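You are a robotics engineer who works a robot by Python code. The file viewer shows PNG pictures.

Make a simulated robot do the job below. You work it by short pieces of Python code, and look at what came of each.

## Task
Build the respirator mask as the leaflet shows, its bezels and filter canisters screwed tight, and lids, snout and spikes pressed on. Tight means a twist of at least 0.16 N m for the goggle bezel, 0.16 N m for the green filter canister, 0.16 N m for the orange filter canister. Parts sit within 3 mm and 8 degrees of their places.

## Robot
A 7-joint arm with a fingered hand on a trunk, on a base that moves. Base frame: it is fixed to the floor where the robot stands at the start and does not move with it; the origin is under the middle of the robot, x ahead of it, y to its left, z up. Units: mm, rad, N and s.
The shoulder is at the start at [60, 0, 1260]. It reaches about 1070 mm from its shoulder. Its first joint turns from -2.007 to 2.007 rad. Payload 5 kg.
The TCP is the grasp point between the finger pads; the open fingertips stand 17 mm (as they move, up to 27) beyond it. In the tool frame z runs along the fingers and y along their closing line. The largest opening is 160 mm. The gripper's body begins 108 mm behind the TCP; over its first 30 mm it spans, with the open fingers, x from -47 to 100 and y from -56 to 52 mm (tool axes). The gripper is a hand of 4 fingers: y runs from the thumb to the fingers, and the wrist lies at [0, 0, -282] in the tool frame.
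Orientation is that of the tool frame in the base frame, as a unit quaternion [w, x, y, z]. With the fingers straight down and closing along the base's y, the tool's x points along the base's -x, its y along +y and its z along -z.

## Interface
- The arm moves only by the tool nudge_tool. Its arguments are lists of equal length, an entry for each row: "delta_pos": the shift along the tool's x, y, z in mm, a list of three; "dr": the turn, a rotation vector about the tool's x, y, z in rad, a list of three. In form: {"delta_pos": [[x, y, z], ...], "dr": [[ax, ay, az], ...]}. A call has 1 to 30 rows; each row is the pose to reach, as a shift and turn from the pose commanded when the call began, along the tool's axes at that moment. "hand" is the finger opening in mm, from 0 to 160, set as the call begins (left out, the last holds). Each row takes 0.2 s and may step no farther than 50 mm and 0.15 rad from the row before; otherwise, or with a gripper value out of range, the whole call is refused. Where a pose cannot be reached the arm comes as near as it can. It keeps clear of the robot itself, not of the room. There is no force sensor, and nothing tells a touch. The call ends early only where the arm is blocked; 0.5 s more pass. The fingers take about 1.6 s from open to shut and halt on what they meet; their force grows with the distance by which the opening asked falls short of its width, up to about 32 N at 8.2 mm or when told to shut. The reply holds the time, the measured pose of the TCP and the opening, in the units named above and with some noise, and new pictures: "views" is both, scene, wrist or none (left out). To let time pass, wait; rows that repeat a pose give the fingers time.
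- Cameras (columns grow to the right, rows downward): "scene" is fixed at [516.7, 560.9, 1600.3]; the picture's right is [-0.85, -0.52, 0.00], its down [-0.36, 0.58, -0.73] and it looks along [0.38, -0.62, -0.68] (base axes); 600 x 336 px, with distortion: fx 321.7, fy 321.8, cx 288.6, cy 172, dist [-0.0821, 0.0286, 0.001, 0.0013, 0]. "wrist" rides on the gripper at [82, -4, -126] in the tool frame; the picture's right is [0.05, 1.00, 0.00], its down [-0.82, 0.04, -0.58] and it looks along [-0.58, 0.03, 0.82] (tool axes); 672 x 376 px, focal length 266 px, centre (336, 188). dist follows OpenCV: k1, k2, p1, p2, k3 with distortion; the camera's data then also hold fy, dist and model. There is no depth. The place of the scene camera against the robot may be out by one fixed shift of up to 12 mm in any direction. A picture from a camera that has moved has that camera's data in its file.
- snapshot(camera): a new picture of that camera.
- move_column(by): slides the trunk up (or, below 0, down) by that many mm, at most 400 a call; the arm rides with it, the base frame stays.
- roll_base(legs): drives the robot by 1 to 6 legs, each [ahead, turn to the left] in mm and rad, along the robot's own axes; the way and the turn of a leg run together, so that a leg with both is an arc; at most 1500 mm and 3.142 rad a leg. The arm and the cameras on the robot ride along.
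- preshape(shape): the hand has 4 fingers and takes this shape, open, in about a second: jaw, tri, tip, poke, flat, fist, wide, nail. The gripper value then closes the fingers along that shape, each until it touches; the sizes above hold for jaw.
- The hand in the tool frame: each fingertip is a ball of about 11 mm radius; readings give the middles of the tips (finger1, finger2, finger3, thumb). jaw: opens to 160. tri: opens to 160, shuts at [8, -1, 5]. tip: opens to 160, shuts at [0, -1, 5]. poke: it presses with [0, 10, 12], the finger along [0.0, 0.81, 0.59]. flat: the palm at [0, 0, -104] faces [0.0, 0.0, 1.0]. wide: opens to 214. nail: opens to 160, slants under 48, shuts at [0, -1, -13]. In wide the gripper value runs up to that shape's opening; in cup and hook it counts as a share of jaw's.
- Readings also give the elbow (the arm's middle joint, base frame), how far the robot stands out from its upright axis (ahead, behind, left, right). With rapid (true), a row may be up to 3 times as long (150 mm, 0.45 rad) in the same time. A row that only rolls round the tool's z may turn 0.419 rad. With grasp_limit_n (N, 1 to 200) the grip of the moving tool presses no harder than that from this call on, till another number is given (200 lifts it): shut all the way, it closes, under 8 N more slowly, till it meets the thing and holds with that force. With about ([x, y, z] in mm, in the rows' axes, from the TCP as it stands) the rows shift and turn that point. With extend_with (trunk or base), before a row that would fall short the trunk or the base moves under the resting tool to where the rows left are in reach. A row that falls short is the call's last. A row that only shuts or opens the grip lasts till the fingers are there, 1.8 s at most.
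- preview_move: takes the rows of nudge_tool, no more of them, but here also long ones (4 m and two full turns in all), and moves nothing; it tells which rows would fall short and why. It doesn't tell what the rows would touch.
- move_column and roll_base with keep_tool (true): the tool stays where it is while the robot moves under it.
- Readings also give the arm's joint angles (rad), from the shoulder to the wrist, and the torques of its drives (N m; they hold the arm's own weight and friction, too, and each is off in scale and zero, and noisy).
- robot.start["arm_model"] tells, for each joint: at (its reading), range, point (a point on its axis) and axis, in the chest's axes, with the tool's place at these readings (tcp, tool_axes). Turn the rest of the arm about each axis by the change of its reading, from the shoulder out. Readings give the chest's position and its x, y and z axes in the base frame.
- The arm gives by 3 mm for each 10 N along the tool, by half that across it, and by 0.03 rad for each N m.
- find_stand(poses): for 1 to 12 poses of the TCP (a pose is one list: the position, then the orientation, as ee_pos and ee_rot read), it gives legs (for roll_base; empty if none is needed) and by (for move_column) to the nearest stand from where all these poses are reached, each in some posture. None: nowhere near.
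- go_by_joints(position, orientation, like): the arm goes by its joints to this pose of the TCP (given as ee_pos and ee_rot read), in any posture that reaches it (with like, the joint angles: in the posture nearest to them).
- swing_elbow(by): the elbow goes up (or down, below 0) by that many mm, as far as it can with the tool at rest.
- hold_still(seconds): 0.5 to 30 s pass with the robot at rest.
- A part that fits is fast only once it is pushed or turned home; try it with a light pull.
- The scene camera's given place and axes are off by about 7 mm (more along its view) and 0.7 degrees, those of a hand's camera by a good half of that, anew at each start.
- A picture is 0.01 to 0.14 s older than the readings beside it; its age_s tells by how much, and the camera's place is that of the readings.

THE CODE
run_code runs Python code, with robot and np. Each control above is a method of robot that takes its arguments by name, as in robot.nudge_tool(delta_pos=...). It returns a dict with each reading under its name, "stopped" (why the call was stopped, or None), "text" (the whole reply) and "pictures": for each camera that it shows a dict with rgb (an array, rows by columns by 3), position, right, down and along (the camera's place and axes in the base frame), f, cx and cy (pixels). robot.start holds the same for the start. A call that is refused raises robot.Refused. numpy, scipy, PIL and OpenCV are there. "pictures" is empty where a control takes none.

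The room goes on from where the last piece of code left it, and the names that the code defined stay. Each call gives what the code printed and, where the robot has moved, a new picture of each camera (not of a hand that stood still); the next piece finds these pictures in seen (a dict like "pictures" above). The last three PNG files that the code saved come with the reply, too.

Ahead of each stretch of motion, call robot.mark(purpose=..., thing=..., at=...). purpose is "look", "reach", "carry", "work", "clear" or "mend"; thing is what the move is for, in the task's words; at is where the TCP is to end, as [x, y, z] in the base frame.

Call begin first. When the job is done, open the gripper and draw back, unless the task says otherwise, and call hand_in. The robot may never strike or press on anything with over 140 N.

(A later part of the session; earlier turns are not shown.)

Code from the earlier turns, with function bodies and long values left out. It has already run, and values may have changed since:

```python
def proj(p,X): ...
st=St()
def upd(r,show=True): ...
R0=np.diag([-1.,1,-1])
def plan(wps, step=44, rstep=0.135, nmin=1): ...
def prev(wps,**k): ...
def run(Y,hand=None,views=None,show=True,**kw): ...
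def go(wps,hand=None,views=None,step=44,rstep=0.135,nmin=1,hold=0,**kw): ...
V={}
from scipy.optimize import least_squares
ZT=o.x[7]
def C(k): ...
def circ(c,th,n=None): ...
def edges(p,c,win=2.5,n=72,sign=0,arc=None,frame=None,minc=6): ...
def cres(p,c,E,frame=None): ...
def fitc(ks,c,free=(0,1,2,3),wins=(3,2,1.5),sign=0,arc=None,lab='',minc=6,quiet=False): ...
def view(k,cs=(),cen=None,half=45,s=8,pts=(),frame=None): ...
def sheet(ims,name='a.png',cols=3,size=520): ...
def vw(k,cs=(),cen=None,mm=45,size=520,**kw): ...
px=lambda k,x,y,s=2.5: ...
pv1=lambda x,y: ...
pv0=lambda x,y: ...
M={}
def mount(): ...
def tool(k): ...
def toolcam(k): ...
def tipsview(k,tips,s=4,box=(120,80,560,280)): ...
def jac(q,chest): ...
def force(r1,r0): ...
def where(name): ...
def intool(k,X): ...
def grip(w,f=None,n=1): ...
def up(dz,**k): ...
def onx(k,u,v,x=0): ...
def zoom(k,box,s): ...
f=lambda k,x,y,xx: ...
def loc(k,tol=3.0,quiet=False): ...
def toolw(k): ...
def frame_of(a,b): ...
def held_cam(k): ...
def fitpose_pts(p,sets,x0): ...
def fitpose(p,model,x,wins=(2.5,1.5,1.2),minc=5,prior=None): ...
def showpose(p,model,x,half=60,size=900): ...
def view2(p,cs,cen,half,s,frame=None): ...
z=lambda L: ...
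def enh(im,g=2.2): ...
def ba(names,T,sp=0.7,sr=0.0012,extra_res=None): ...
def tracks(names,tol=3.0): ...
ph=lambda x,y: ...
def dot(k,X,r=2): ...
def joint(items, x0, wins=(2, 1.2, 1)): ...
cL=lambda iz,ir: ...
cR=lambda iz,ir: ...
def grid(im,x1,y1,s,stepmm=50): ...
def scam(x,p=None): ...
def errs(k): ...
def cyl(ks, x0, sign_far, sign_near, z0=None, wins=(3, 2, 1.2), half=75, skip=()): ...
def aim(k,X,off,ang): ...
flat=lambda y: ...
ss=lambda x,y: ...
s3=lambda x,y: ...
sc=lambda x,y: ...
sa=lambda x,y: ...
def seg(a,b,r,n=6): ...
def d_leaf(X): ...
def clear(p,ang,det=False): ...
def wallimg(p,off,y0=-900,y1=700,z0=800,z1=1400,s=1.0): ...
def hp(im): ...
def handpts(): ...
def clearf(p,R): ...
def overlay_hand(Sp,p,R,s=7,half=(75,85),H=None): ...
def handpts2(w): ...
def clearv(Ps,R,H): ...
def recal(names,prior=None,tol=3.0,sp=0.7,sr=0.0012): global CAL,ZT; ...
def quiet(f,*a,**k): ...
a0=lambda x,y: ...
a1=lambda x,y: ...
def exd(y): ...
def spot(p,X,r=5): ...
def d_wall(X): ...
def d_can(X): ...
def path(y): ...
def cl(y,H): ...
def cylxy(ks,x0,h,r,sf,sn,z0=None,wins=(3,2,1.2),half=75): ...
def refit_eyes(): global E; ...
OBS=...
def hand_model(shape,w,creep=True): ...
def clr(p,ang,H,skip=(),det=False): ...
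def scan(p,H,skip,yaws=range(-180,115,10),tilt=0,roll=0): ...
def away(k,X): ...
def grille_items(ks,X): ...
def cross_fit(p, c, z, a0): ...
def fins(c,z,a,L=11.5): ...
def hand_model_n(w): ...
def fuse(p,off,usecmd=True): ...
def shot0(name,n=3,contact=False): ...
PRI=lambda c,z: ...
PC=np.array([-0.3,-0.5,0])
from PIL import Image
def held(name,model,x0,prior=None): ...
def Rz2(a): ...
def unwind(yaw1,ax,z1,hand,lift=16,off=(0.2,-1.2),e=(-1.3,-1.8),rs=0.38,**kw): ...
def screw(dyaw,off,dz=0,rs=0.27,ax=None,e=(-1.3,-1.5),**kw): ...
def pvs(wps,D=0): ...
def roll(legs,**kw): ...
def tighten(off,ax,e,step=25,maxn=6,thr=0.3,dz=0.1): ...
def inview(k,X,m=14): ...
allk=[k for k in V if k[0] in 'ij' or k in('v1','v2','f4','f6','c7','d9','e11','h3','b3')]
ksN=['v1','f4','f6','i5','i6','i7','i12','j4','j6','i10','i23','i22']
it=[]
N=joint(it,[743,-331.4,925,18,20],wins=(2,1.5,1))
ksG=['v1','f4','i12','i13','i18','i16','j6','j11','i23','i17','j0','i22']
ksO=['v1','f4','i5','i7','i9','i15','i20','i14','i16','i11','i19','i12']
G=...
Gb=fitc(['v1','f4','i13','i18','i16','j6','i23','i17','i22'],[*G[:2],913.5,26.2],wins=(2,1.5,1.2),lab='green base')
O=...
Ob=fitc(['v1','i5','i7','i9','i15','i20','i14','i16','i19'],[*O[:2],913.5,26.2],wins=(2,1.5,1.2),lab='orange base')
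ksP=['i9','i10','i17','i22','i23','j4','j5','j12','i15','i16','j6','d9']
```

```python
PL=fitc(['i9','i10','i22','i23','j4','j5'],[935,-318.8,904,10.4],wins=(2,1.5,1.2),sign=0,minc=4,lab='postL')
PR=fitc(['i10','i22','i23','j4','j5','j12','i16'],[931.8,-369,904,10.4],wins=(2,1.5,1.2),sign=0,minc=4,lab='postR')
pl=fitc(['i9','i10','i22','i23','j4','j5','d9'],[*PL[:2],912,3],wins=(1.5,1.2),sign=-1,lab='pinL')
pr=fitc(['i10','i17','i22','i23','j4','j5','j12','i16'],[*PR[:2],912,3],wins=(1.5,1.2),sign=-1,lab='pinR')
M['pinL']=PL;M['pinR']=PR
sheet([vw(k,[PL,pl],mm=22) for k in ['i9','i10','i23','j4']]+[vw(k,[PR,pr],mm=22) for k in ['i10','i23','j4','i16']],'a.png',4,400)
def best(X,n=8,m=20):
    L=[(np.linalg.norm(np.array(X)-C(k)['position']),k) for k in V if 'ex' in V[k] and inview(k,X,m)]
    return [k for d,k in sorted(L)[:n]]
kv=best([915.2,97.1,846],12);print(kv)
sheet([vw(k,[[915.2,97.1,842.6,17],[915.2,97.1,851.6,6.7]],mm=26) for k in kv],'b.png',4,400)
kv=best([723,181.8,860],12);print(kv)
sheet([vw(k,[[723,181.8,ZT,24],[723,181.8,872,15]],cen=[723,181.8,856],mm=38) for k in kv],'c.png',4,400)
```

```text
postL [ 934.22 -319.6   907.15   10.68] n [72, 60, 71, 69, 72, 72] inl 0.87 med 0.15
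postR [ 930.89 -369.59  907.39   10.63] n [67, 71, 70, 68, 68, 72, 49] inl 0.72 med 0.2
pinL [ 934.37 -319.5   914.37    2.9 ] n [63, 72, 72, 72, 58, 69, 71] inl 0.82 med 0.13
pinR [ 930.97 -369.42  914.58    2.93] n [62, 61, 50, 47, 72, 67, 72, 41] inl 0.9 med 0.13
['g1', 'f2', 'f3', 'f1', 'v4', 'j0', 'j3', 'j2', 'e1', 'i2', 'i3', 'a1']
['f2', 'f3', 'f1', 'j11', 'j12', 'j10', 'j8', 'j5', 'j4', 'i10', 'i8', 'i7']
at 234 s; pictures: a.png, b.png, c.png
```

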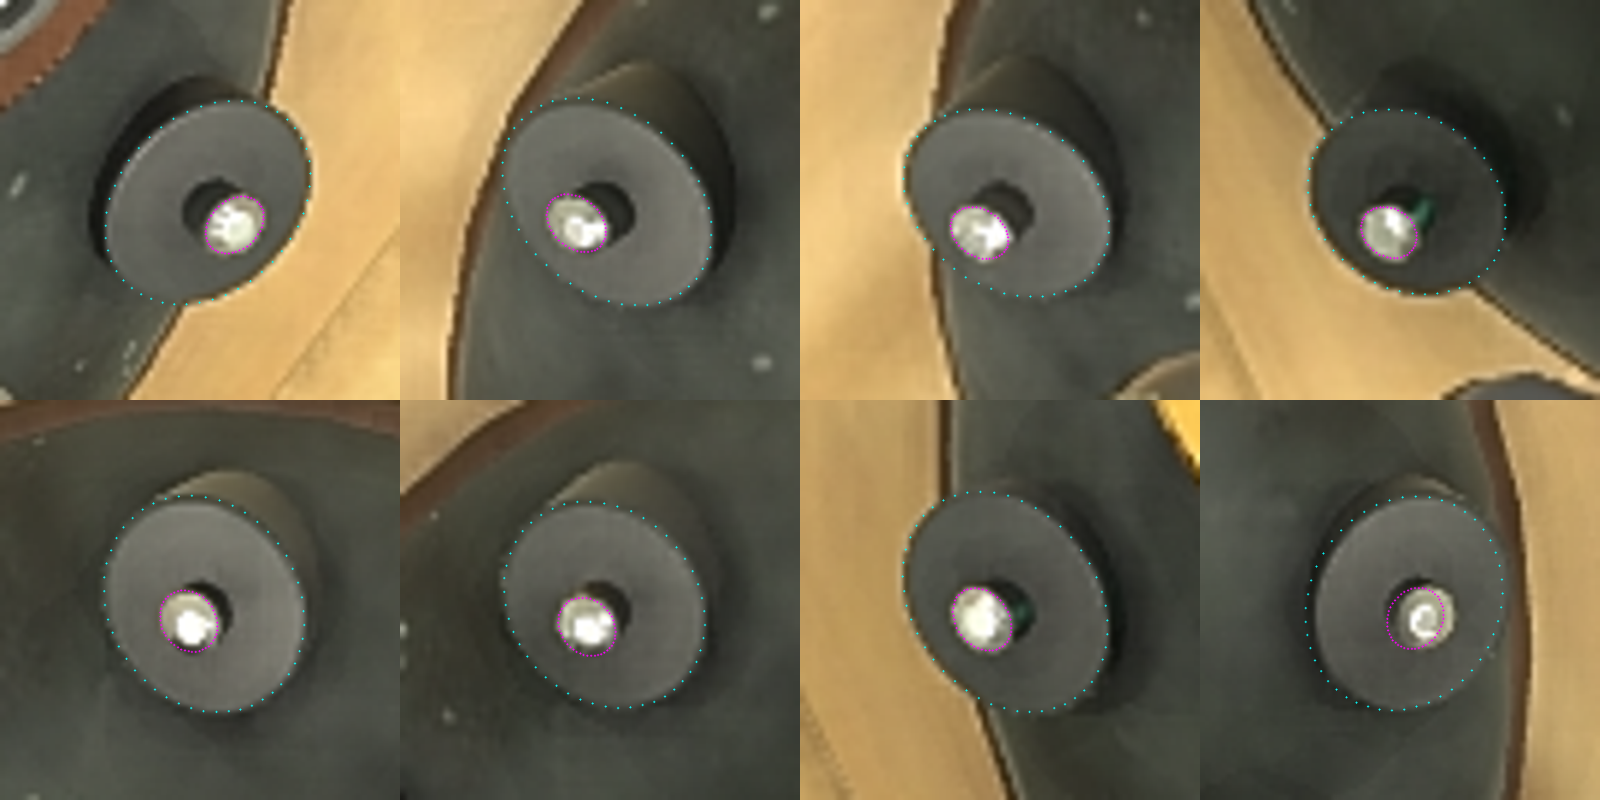

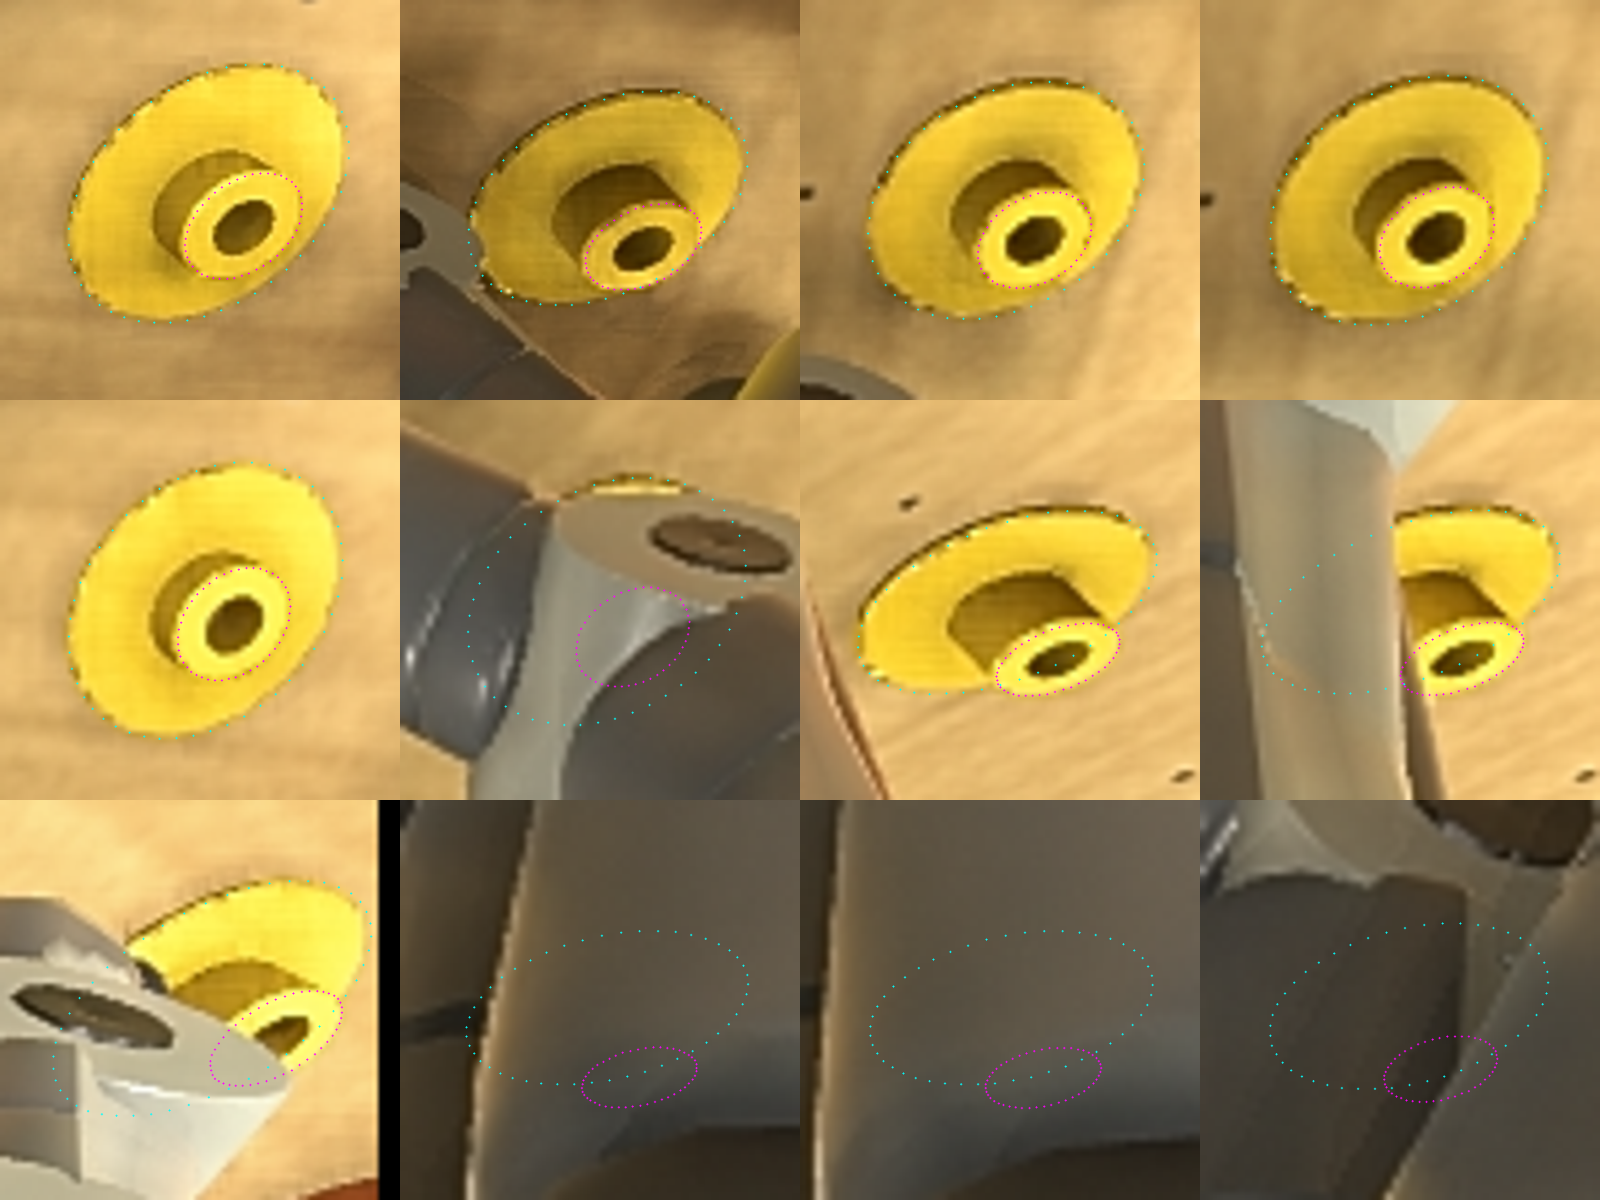

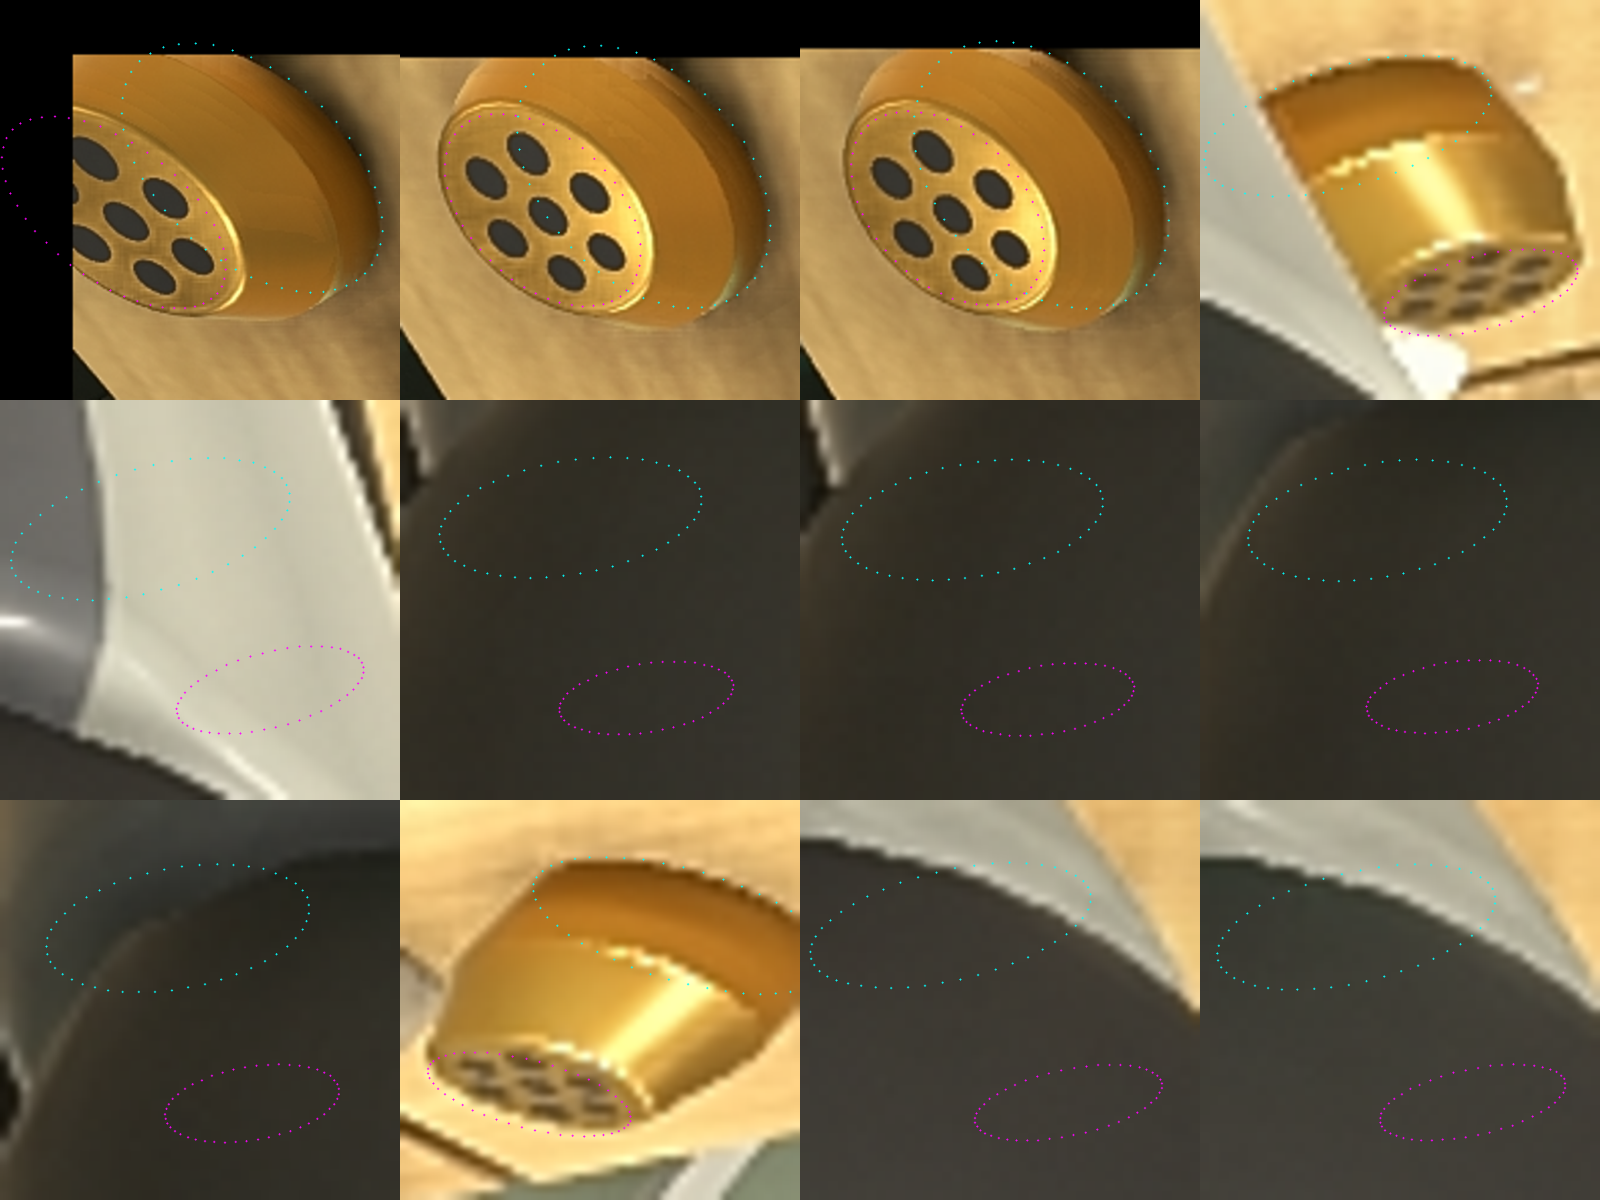

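```python
M['pinL']=np.array([934.3,-319.55,907.3,10.65]);M['pinR']=np.array([930.92,-369.5,907.3,10.65])
vh=fitc(['g1','f2','f3','f1','v4','j3'],[915.2,97.1,851.6,3.4],sign=1,wins=(1.5,1.2),lab='valve hole')
vk=fitc(['g1','f2','f3','f1','v4','j3'],[*vh[:3],6.6],free=(3,),wins=(1.5,1.2),lab='knob')
vd=fitc(['g1','f3','f1','v4','j3'],[*vh[:2],842.6,16.8],free=(2,3),sign=(-0.5,-0.5,1),wins=(1.5,1.2),lab='disc')
print(OBS)
for k in ['grilleA','bezelA','bezelB']: OBS.pop(k,None)
```

```text
valve hole [915.2   97.12 851.68   3.43] n [72, 72, 72, 72, 72, 72] inl 1.0 med 0.09
knob [915.2   97.12 851.68   6.43] n [44, 49, 56, 70, 64, 49] inl 0.66 med 0.28
disc [915.2   97.12 842.11  16.65] n [72, 72, 72, 72, 64] inl 0.9 med 0.15
{'bezelA': (722, 48, 32, 853.5), 'bezelB': (926, -107, 32, 853.5), 'grilleA': (818, 111, 21, 846), 'grilleA_f': (818, 111, 15, 855), 'canG': (np.float64(858.9732596869277), np.float64(40.91714242184351), 26, np.float64(870.4486768858493)), 'canO': (np.float64(839.9993411425252), np.float64(183.08051005849674), 26, np.float64(870.4486768858493)), 'valve': (np.float64(915.2207985792226), np.float64(97.13723119260207), 17, 842.5), 'valve_k': (np.float64(915.2207985792226), np.float64(97.13723119260207), 7, 851.6), 'lidO': (np.float64(943.1198468303157), np.float64(168.036593860827), 29, 856.6), 'lidG': (1170, -355, 30, 857), 'padA': (1037, 240, 23, 853), 'padB': (741, 259, 23, 853), 'spikeA': (1018, 172, 8, 866), 'spikeB': (848, 260, 8, 866), 'snout': (725, 181, 25, 873), 'blueL': (1144, 224, 22, 844), 'blueL_k': (1144, 224, 7, 854), 'blueR': (1062, -320, 22, 854), 'neckL': (874.1, -298.3, 24.5, 943.3), 'neckR': (868, -383.9, 24.5, 943.3), 'ringL': (873.9, -298.3, 32, 932), 'ringR': (868, -383.9, 32, 932), 'studG': (789, -260, 25, 912), 'studG_k': (789, -260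, 10, 921), 'studO': (778, -410, 25, 912), 'studO_k': (778, -410, 10, 921), 'nose': (746, -332, 19, 933), 'pinL': (938, -320, 10, 912), 'pinR': (934, -370, 10, 912), 'grilleL': (874.1, -298.3, 15, 950)}
at 234 s; pictures: none, as the robot has not moved
```

```python
OBS.pop('grilleA_f',None)
OBS.update(neckL=(872.6,-297.4,29,946.4),neckR=(867.1,-383.2,29,946.4),ringL=(872.6,-297.4,32,932),ringR=(867.1,-383.2,32,932),grilleL=(872.6,-297.4,13,951),grilleR=(867.1,-383.2,13,951),
 studG=(784.85,-259.85,26.7,914),studG_k=(784.85,-259.85,12,924),studO=(775.2,-409.3,26.7,914),studO_k=(775.2,-409.3,12,924),nose=(744.2,-332.4,20.2,926.2),nose_s=(744.2,-332.4,24.5,920.3),
 pinL=(934.3,-319.55,10.7,907.3),pinR=(930.9,-369.5,10.7,907.3),pinL_k=(934.3,-319.55,3,914.5),pinR_k=(930.9,-369.5,3,914.5),snout=(723,181.8,24.5,872))
HV=hand_model_n(24)
for y in range(-200,-90,10): print(y,clr((915.2,97.1,842),(y,0,0),HV,skip=('valve',)))
for y in range(-290,-150,10): print(y,clr((744.2,-332.4,926),(y,0,0),HV,skip=('nose',)))
W=[((880,-240,1000),(-285,0,0)),((905,-20,975),(-205,0,0)),((916,99,912),(-160,0,0))]
r=prev(W)
```

```text
-200 (-10.2, 'f3-canG')
-190 (-7.2, 'th-lidO')
-180 (-4.6, 'th-lidO')
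-170 (0.9, 'th-lidO')
-160 (8.0, 'th-lidO')
-150 (15.8, 'th-lidO')
-140 (19.4, 'th-canO')
-130 (20.5, 'th-canO')
-120 (20.9, 'f1-leaf')
-110 (17.7, 'f1-leaf')
-100 (18.0, 'f1-leaf')
-290 (33.9, 'th-studO')
-280 (38.9, 'th-neckR')
-270 (40.0, 'th-neckL')
-260 (35.6, 'th-studG')
-250 (30.0, 'th-studG')
-240 (25.5, 'th-studG')
-230 (22.4, 'th-studG')
-220 (20.1, 'th-studG_k')
-210 (18.8, 'th-studG_k')
-200 (14.3, 'f1-studO')
-190 (3.9, 'f1-studO')
-180 (0.8, 'f1-studO')
-170 (0.8, 'f1-studO')
-160 (2.9, 'f1-studO')
every row is in reach
fingertips at the last pose, as now bent (base frame): [[960.0, 63.0, 906.0], [931.0, 53.0, 906.0], [903.0, 43.0, 907.0], [900.0, 141.0, 907.0]]
at 234 s; pictures: scene, wrist
```

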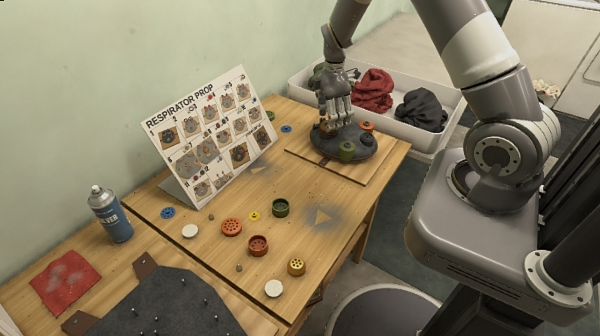

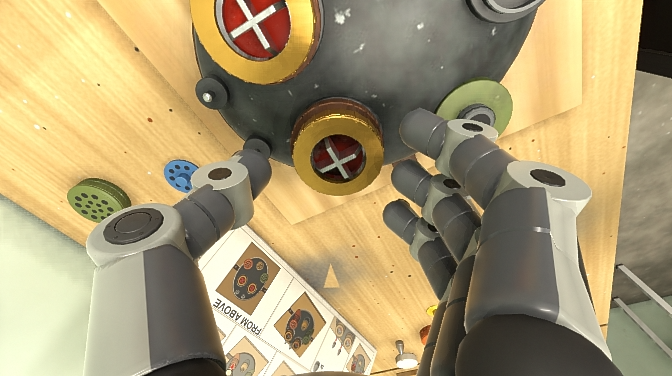

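```python
robot.mark(purpose='reach',thing='yellow valve',at=[915.2,97.1,842])
W=[((880,-250,1000),(-285,0,0)),((905,-20,975),(-195,0,0)),((916,99,912),(-145,0,0))]
go(W,hand=100)
r=robot.preshape(shape='nail');upd(r)
where('k1');loc('k1')
v1_=fitc(['k1'],vh,free=(0,1),sign=1,wins=(2,1.2),lab='valve')
tg=aim('k1',[v1_[0],v1_[1],842.3],PC,(-145,0,0));print(tg,errs('k1')[0])
sheet([vw('k1',[v1_,vd],mm=30)],'a.png',1,600)
```

```text
t 239.3 cmd [916.  99. 912.] [-145.    0.    0.] err [-1.1 -2.3 -0.3] rerr [-0.11 -0.03  0.02] w 98.5 q [ 0.03  0.75  0.28  1.91 -0.54  0.61  1.31]
t 240.2 p [914.9  96.5 911.9] rot [0.001, 0.954, 0.3, 0.0] w 160.0 stop None q [ 0.03  0.75  0.28  1.92 -0.54  0.61  1.31]
k1 tool [915.1   97.25 911.64] err [-0.9  -1.75 -0.36] rerr [-0.07 -0.01 -0.11] w 160.0 tips [[0.2, 91.3, 6.0], [-0.1, -92.4, 5.3]] tau [-0.48, -25.82, 1.7, -7.24, -0.13, -0.01, -0.02]
loc k1 39 [-0.05  0.    0.03] [0.42 0.28 0.36] med 0.23
valve [915.22  97.14 851.68   3.43] n [72] inl 1.0 med 0.06
[915.72  98.16 842.26] [-0.45 -1.61  0.04]
at 240 s; pictures: scene, wrist, a.png
```

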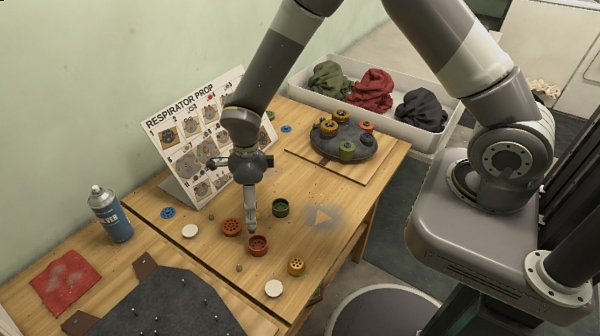

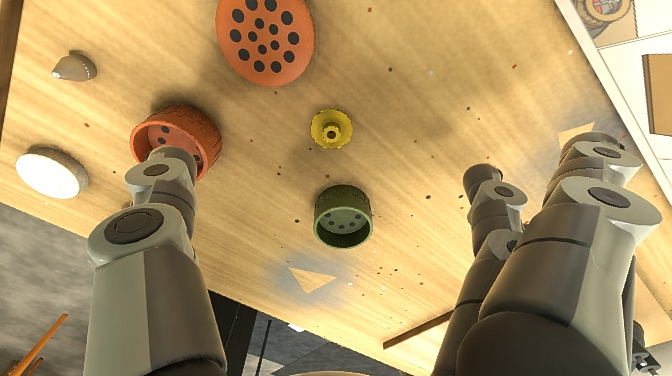

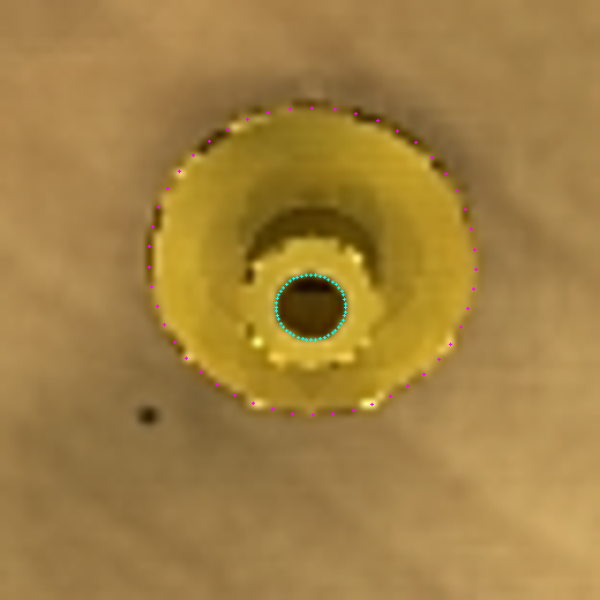

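```python
A=(-145,0,0)
Y=np.array([np.r_[tg[:2],zz,A] for zz in (909,904,898,892,885,877,867,856,847,842.5,841.3)])
r0_=st.r
run(Y,hand=26,grasp_limit_n=200)
vm=[(0,3.43,None,1),(0,6.43,[(-60,60)],0),(-9.5,16.65,[(140,220)],(-0.5,-0.5,1))]
where('k2');loc('k2');print(st.r['fingertips'])
v2_=fitc(['k2'],vh,free=(0,1),sign=1,wins=(2,1.2),lab='valve')
tp,tR=toolw('k2');print('tool',tp,'valve in hand',R0@tR.T@(v2_[:3]-tp))
Image.fromarray(zoom('k2',(240,100,420,260),6)).save('a.png')
```

```text
t 242.9 cmd [915.72  98.16 841.3 ] [-145.    0.    0.] err [-0.52 -3.16  0.2 ] rerr [-0.11 -0.03 -0.09] w 28.8 q [-0.02  0.9   0.21  1.87 -0.54  0.48  1.37]
k2 tool [915.04  96.2  841.61] err [-0.68 -1.97  0.31] rerr [-0.14  0.09 -0.15] w 28.8 tips [[0.0, 23.9, -11.3], [-0.3, -28.2, -14.3]] tau [-0.87, -27.47, 1.09, -5.74, -0.13, -0.01, 0.05]
loc k2 21 [ 0.03 -0.05  0.08] [-0.4  -0.3   0.09] med 0.33
[[29.7, 124.9, -15.0], [0.0, 23.9, -11.3], [-29.8, 125.3, -14.6], [-0.3, -28.2, -14.3]]
valve [915.2   97.23 851.68   3.43] n [72] inl 1.0 med 0.07
tool [914.82  95.85 841.61] valve in hand [-1.09 -0.9  10.06]
at 243 s; pictures: scene, wrist, a.png
```

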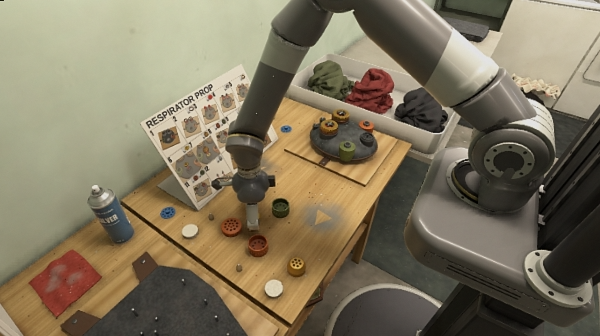

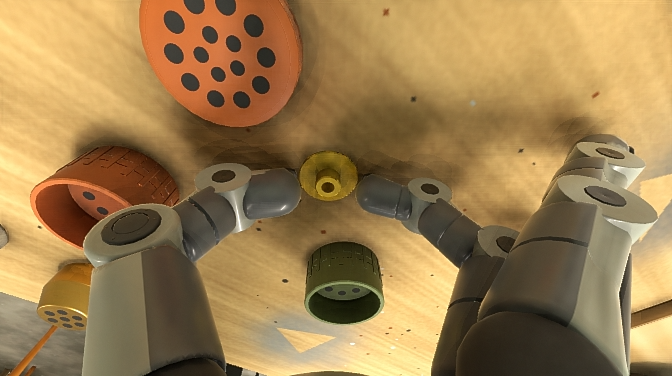

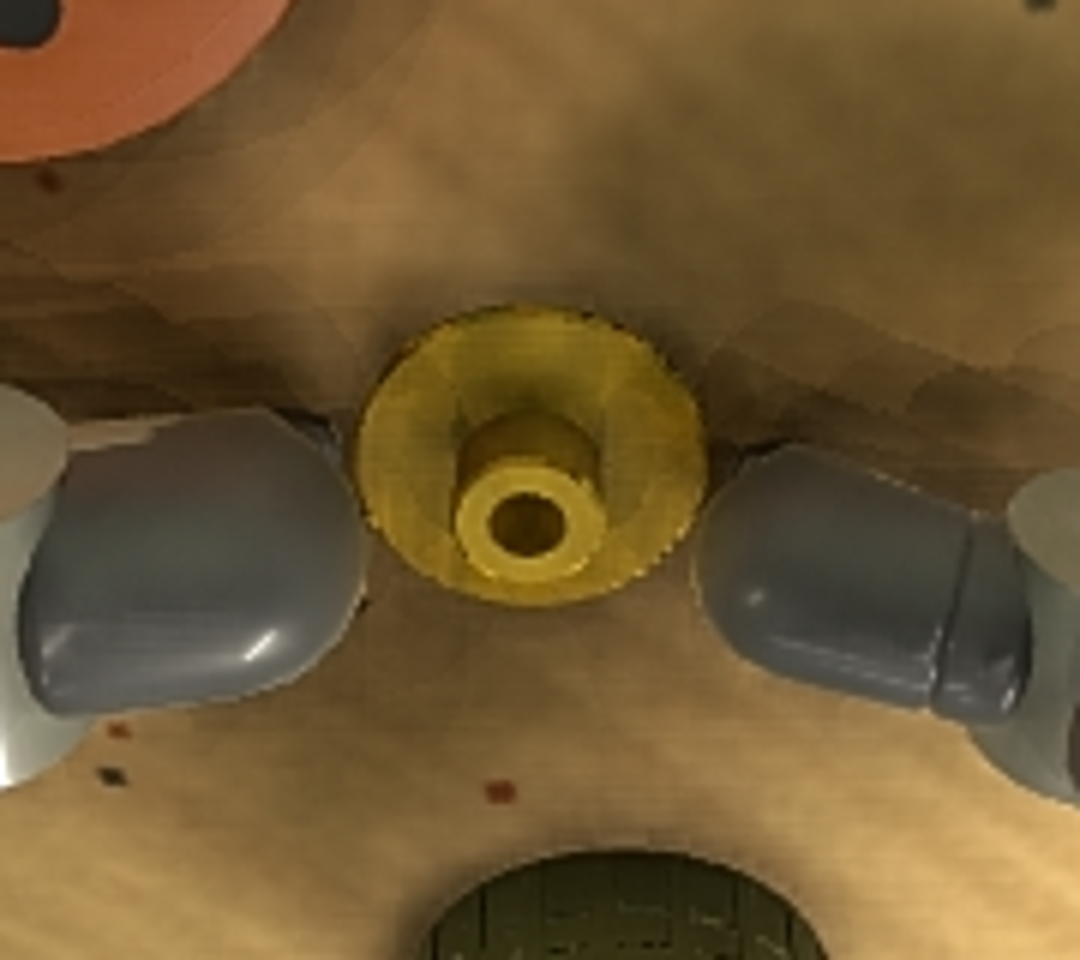

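```python
p0=st.cp+[0.45,0.8,-0.5]
run([np.r_[p0,A]]*3,hand=0,grasp_limit_n=5)
print(st.r['fingertips']);where('k3');loc('k3')
v2_=fitc(['k3'],vh,free=(0,1),sign=1,wins=(2,1.2),lab='valve')
tp,tR=toolw('k3');print('tool',tp,'valve in hand',R0@tR.T@(v2_[:3]-tp))
Image.fromarray(zoom('k3',(270,120,390,230),9)).save('a.png')
```

```text
t 244.0 cmd [916.17  98.96 840.8 ] [-145.    0.    0.] err [ 0.23 -2.76  1.  ] rerr [ 0.03 -0.11 -0.09] w 10.3 q [-0.02  0.9   0.21  1.87 -0.54  0.48  1.37]
[[29.9, 118.4, -9.6], [-0.4, 14.0, -12.6], [-30.4, 123.4, -13.6], [-0.4, -20.8, -13.9]]
k3 tool [916.11  96.7  841.56] err [-0.05 -2.26  0.76] rerr [-0.13 -0.02 -0.03] w 10.3 tips [[-0.4, 14.0, -12.6], [-0.4, -20.8, -13.9]] tau [-0.49, -26.55, 1.38, -5.85, -0.09, -0.08, 0.01]
loc k3 20 [ 0.04  0.01 -0.04] [-0.61  0.14 -0.22] med 0.22
valve [914.73  98.8  851.68   3.43] n [72] inl 1.0 med 0.07
tool [915.44  96.97 841.33] valve in hand [-0.46 -1.89 10.35]
at 244 s; pictures: scene, wrist, a.png
```

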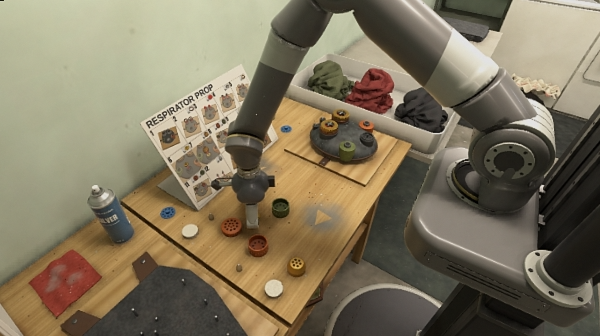

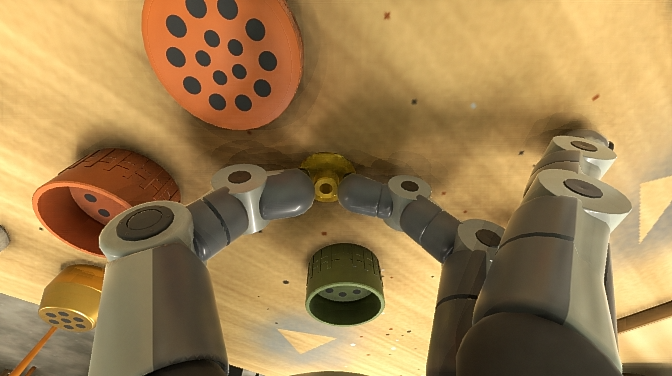

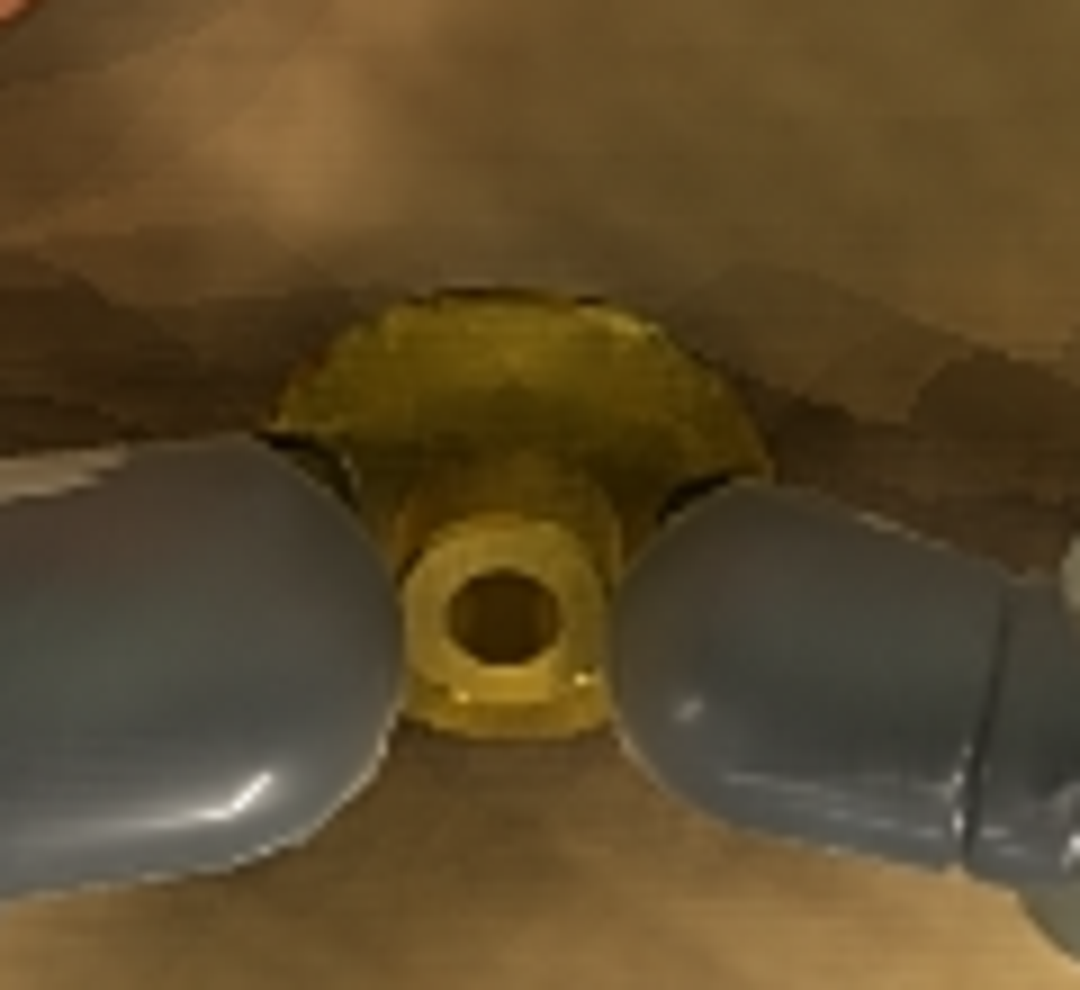

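```python
robot.mark(purpose='carry',thing='yellow valve',at=[744.2,-332.4,926])
p0=st.cp.copy()
run([np.r_[p0+[0,0,d],A] for d in (4,12,20,30,42)])
print(st.r['fingertips']);where('k4');loc('k4')
vm=[(0,3.43,None,1),(-9.5,16.65,[(125,235),(-22,22)],0)]
pc=held_cam('k4');xv=fitpose(pc,vm,[-0.46,-1.9,10.3,0,0],wins=(2,1.5,1.2))
sheet([showpose(pc,vm,xv,half=42,size=900)],'a.png',1,900)
```

```text
t 245.4 cmd [916.17  98.96 882.8 ] [-145.    0.    0.] err [-2.17 -3.16  0.6 ] rerr [-0.11 -0.03 -0.09] w 3.6 q [ 0.    0.81  0.23  1.9  -0.52  0.55  1.33]
[[29.5, 105.2, -0.2], [-0.5, 11.2, -11.2], [-29.6, 99.6, 2.7], [0.1, -18.0, -13.2]]
k4 tool [914.91  96.97 883.38] err [-1.26 -2.    0.58] rerr [-0.18 -0.14 -0.08] w 3.6 tips [[-0.5, 11.2, -11.2], [0.1, -18.0, -13.2]] tau [-0.3, -25.51, 1.73, -7.0, -0.15, 0.02, -0.05]
loc k4 30 [ 0.03  0.02 -0.04] [0.3  0.04 0.11] med 0.3
pose [ 0.23 -2.57 10.81] [18.57  4.22] n [52, 22] inl 0.77 sd [0.39 0.04 0.58 1.24 0.56]
at 245 s; pictures: scene, wrist, a.png
```

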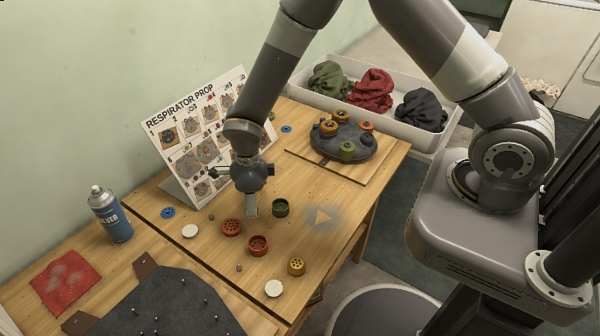

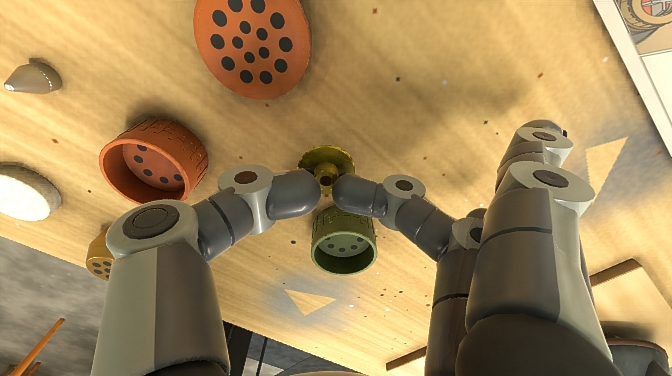

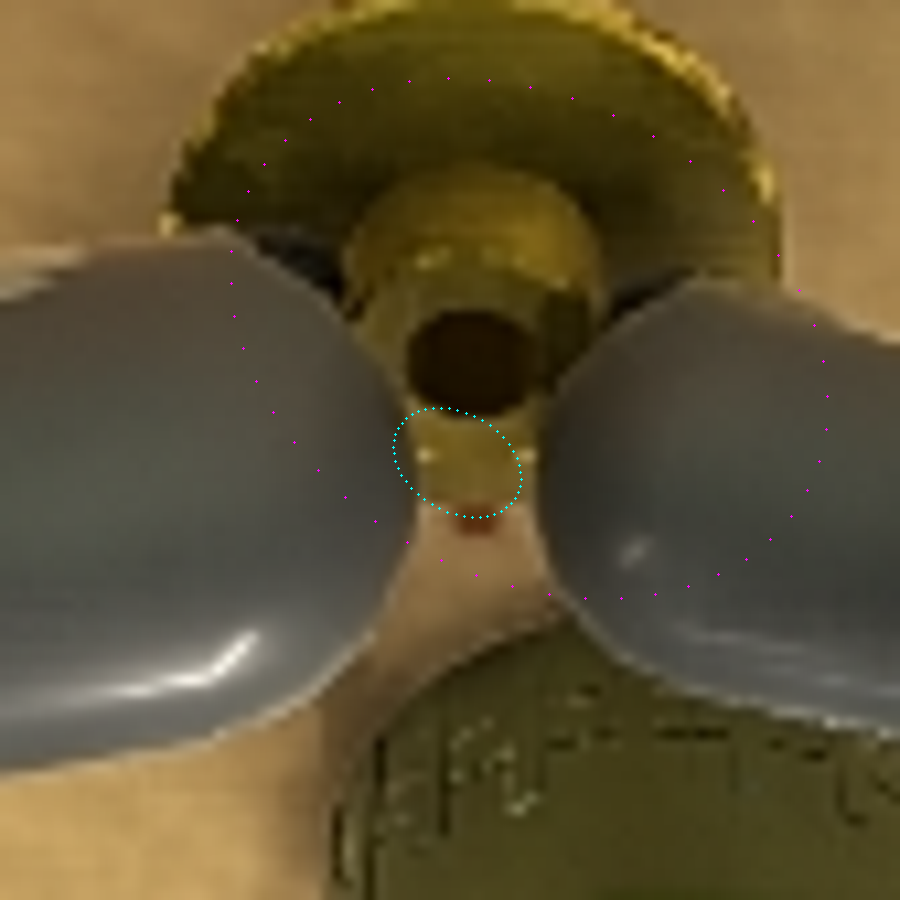

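```python
vm=[(0,3.43,None,1),(-9.5,16.65,[(110,250)],0),(-9.5,6.43,[(120,240)],0)]
for x0 in ([-1.5,-1.7,3,0,0],[-3,-1.7,5,0,0],[-4.5,-1.7,7,0,0]):
    xv=fitpose(pc,vm,x0,wins=(2.5,1.5,1.2))
im=showpose(pc,vm,xv,half=42,size=900)
sheet([im,enh(im) if False else np.clip(showpose(pc,[],xv,half=42,size=900)*1.8,0,255).astype(np.uint8)],'a.png',2,800)
```

```text
pose [-1.32 -2.13  4.26] [0.58 0.64] n [87, 30, 30] inl 0.8 sd [0.35 0.04 0.52 0.75 0.55]
pose [-2.01 -2.09  5.28] [0.43 0.25] n [86, 20, 30] inl 0.87 sd [0.32 0.03 0.48 0.64 0.52]
pose [-2.23 -2.09  5.61] [0.34 0.15] n [86, 14, 30] inl 0.93 sd [0.29 0.03 0.43 0.62 0.52]
at 245 s; pictures: a.png
```

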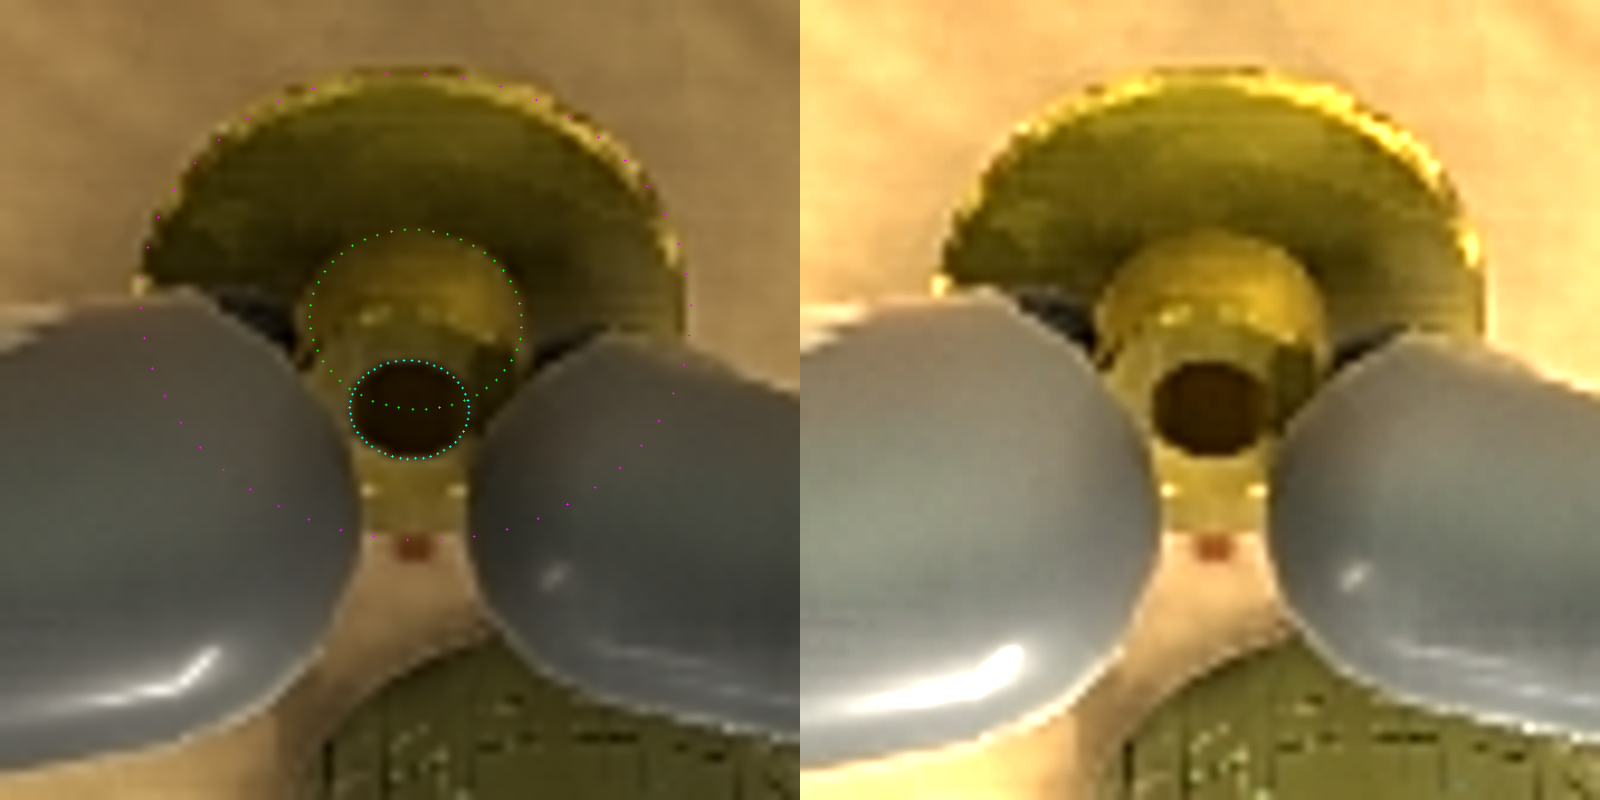

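```python
SY=(0,-0.5,1.0)
pc2=held_cam('k2')
def redge(pc,c,arc,sign,win=1.5):
    E=edges(pc,np.array(c,float),win,n=90,sign=sign,arc=arc,minc=3);return E
x2=np.array([-1.09,-0.9,10.06])
for sg in (SY,(1,0,1),(0,0,1)):
    E=redge(pc2,[x2[0],x2[1],x2[2]-10.3,16.8],[(100,260)],sg)
    o=least_squares(lambda y:cres(pc2,np.array([x2[0],x2[1],x2[2]-y[0],y[1]]),E),[10.3,16.8],loss='cauchy',f_scale=0.3);dz_,rr_=o.x;print(sg,o.x,len(E),np.median(abs(o.fun)))
    vm=[(0,3.43,None,1),(-dz_,rr_,[(100,260)],sg),(-9.5,16.65,[(-10,10)],sg)]
    xv=fitpose(pc,vm,[-1.5,-2.1,4.6,0,0],wins=(1.5,1.2,1.2),minc=3,prior=lambda y:y[3:]/0.1)
    if sg==SY: vmY=vm;xvY=xv
sheet([showpose(pc,vmY,xvY,half=42,size=900),showpose(pc2,vmY,np.r_[x2,0,0],half=42,size=900)],'a.png',2,800)
```

```text
(0, -0.5, 1.0) [10.69 16.69] 39 0.23596823417886592
pose [-1.8  -2.1   4.96] [0.05 0.75] n [90, 36, 3] inl 0.91 sd [0.2  0.03 0.3  0.54 0.38]
(1, 0, 1) [10.74 16.79] 35 0.3056911973870538
pose [-1.5  -2.11  4.51] [0.14 0.59] n [90, 28, 3] inl 0.89 sd [0.22 0.03 0.34 0.54 0.4 ]
(0, 0, 1) [10.73 16.78] 39 0.31934727955876685
pose [-1.56 -2.11  4.6 ] [0.   0.62] n [90, 34, 3] inl 0.88 sd [0.21 0.03 0.32 0.51 0.39]
at 245 s; pictures: a.png
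```

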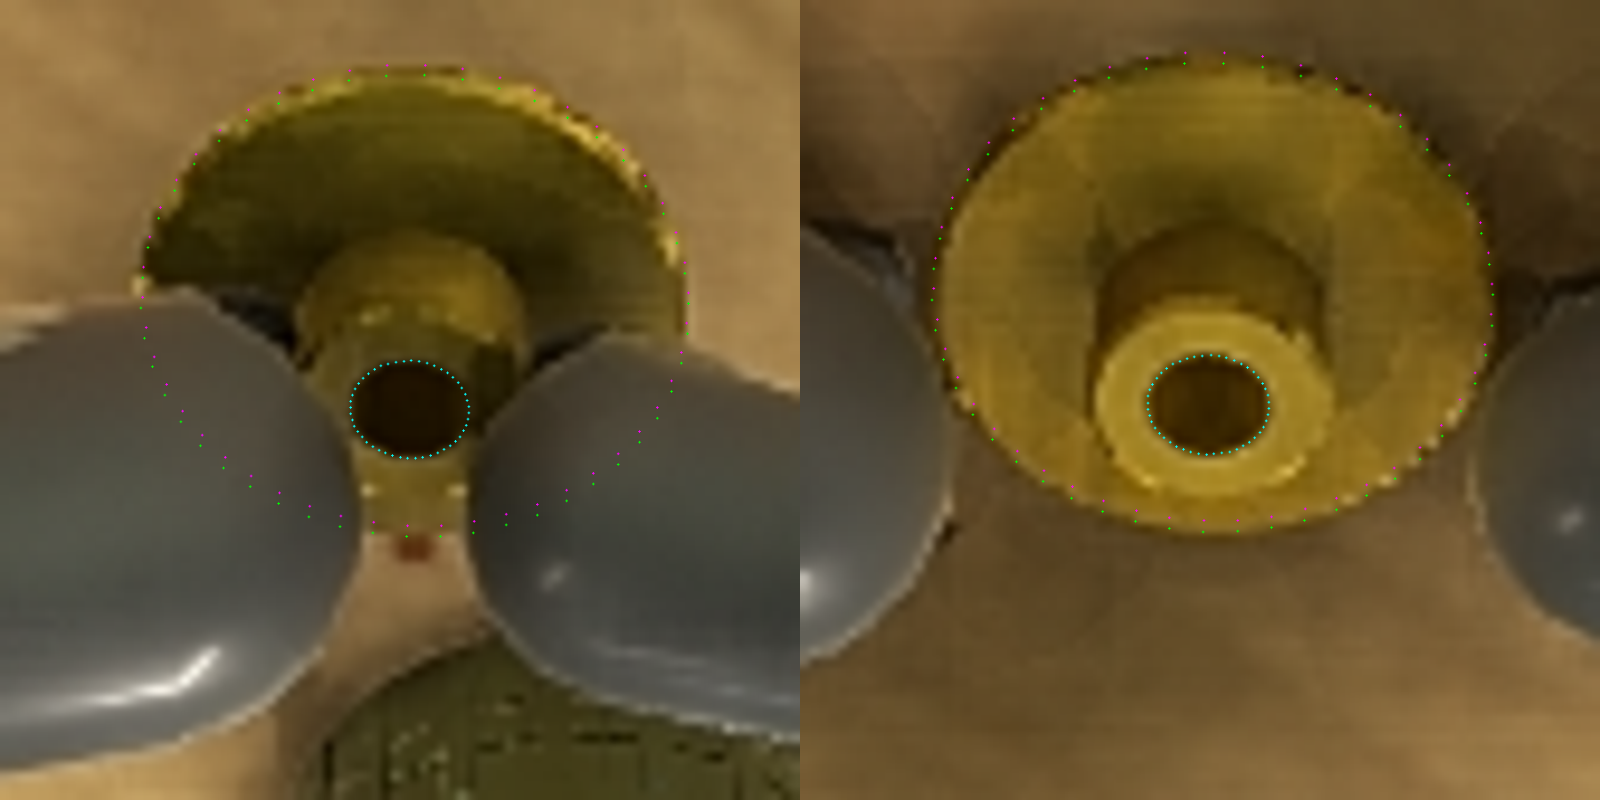

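```python
xv=np.array([-1.6,-2.1,4.65,0,0]);A=(-220,0,0)
pxy=M['nose'][:2]-Rz2(-220)@xv[:2]-np.array([-0.9,-1.9])
W=[((885,10,945),(-160,0,0)),((785,-220,985),(-203,0,0)),((pxy[0]+3,pxy[1]+8,968),(-218,0,0)),((pxy[0],pxy[1],947),A)]
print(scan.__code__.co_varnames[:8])
Y=plan(W,step=36);print(min((clr(y[:3],y[3:],HV,skip=('valve',)) for y in Y)))
run(Y)
print(st.r['fingertips']);where('k5');loc('k5')
pc=held_cam('k5');xv=fitpose(pc,vmY,xv,wins=(1.5,1.2,1.2),minc=3,prior=lambda y:y[3:]/0.1)
N=M['nose']
sheet([showpose(pc,vmY,xv,half=42,size=800),vw('k5',[[*N[:3],N[3]],[*N[:3],N[4]],[*N[:2],933,2.7],[*N[:2],N[2]-6,24.5]],mm=32,size=800)],'a.png',2,800)
```

```text
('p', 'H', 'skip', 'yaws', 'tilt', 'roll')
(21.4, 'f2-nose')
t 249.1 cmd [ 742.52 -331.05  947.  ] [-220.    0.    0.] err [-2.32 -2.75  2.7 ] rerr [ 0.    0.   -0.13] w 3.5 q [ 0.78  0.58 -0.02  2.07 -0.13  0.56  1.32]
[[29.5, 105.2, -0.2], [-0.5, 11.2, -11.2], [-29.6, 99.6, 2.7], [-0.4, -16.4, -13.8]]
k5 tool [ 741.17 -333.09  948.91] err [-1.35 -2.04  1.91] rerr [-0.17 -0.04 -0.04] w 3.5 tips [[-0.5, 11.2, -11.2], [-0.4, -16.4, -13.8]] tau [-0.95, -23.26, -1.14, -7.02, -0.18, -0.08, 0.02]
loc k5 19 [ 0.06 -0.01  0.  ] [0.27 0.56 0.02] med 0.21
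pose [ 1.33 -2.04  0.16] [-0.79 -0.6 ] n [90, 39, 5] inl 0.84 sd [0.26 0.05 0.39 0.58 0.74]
at 249 s; pictures: scene, wrist, a.png
```

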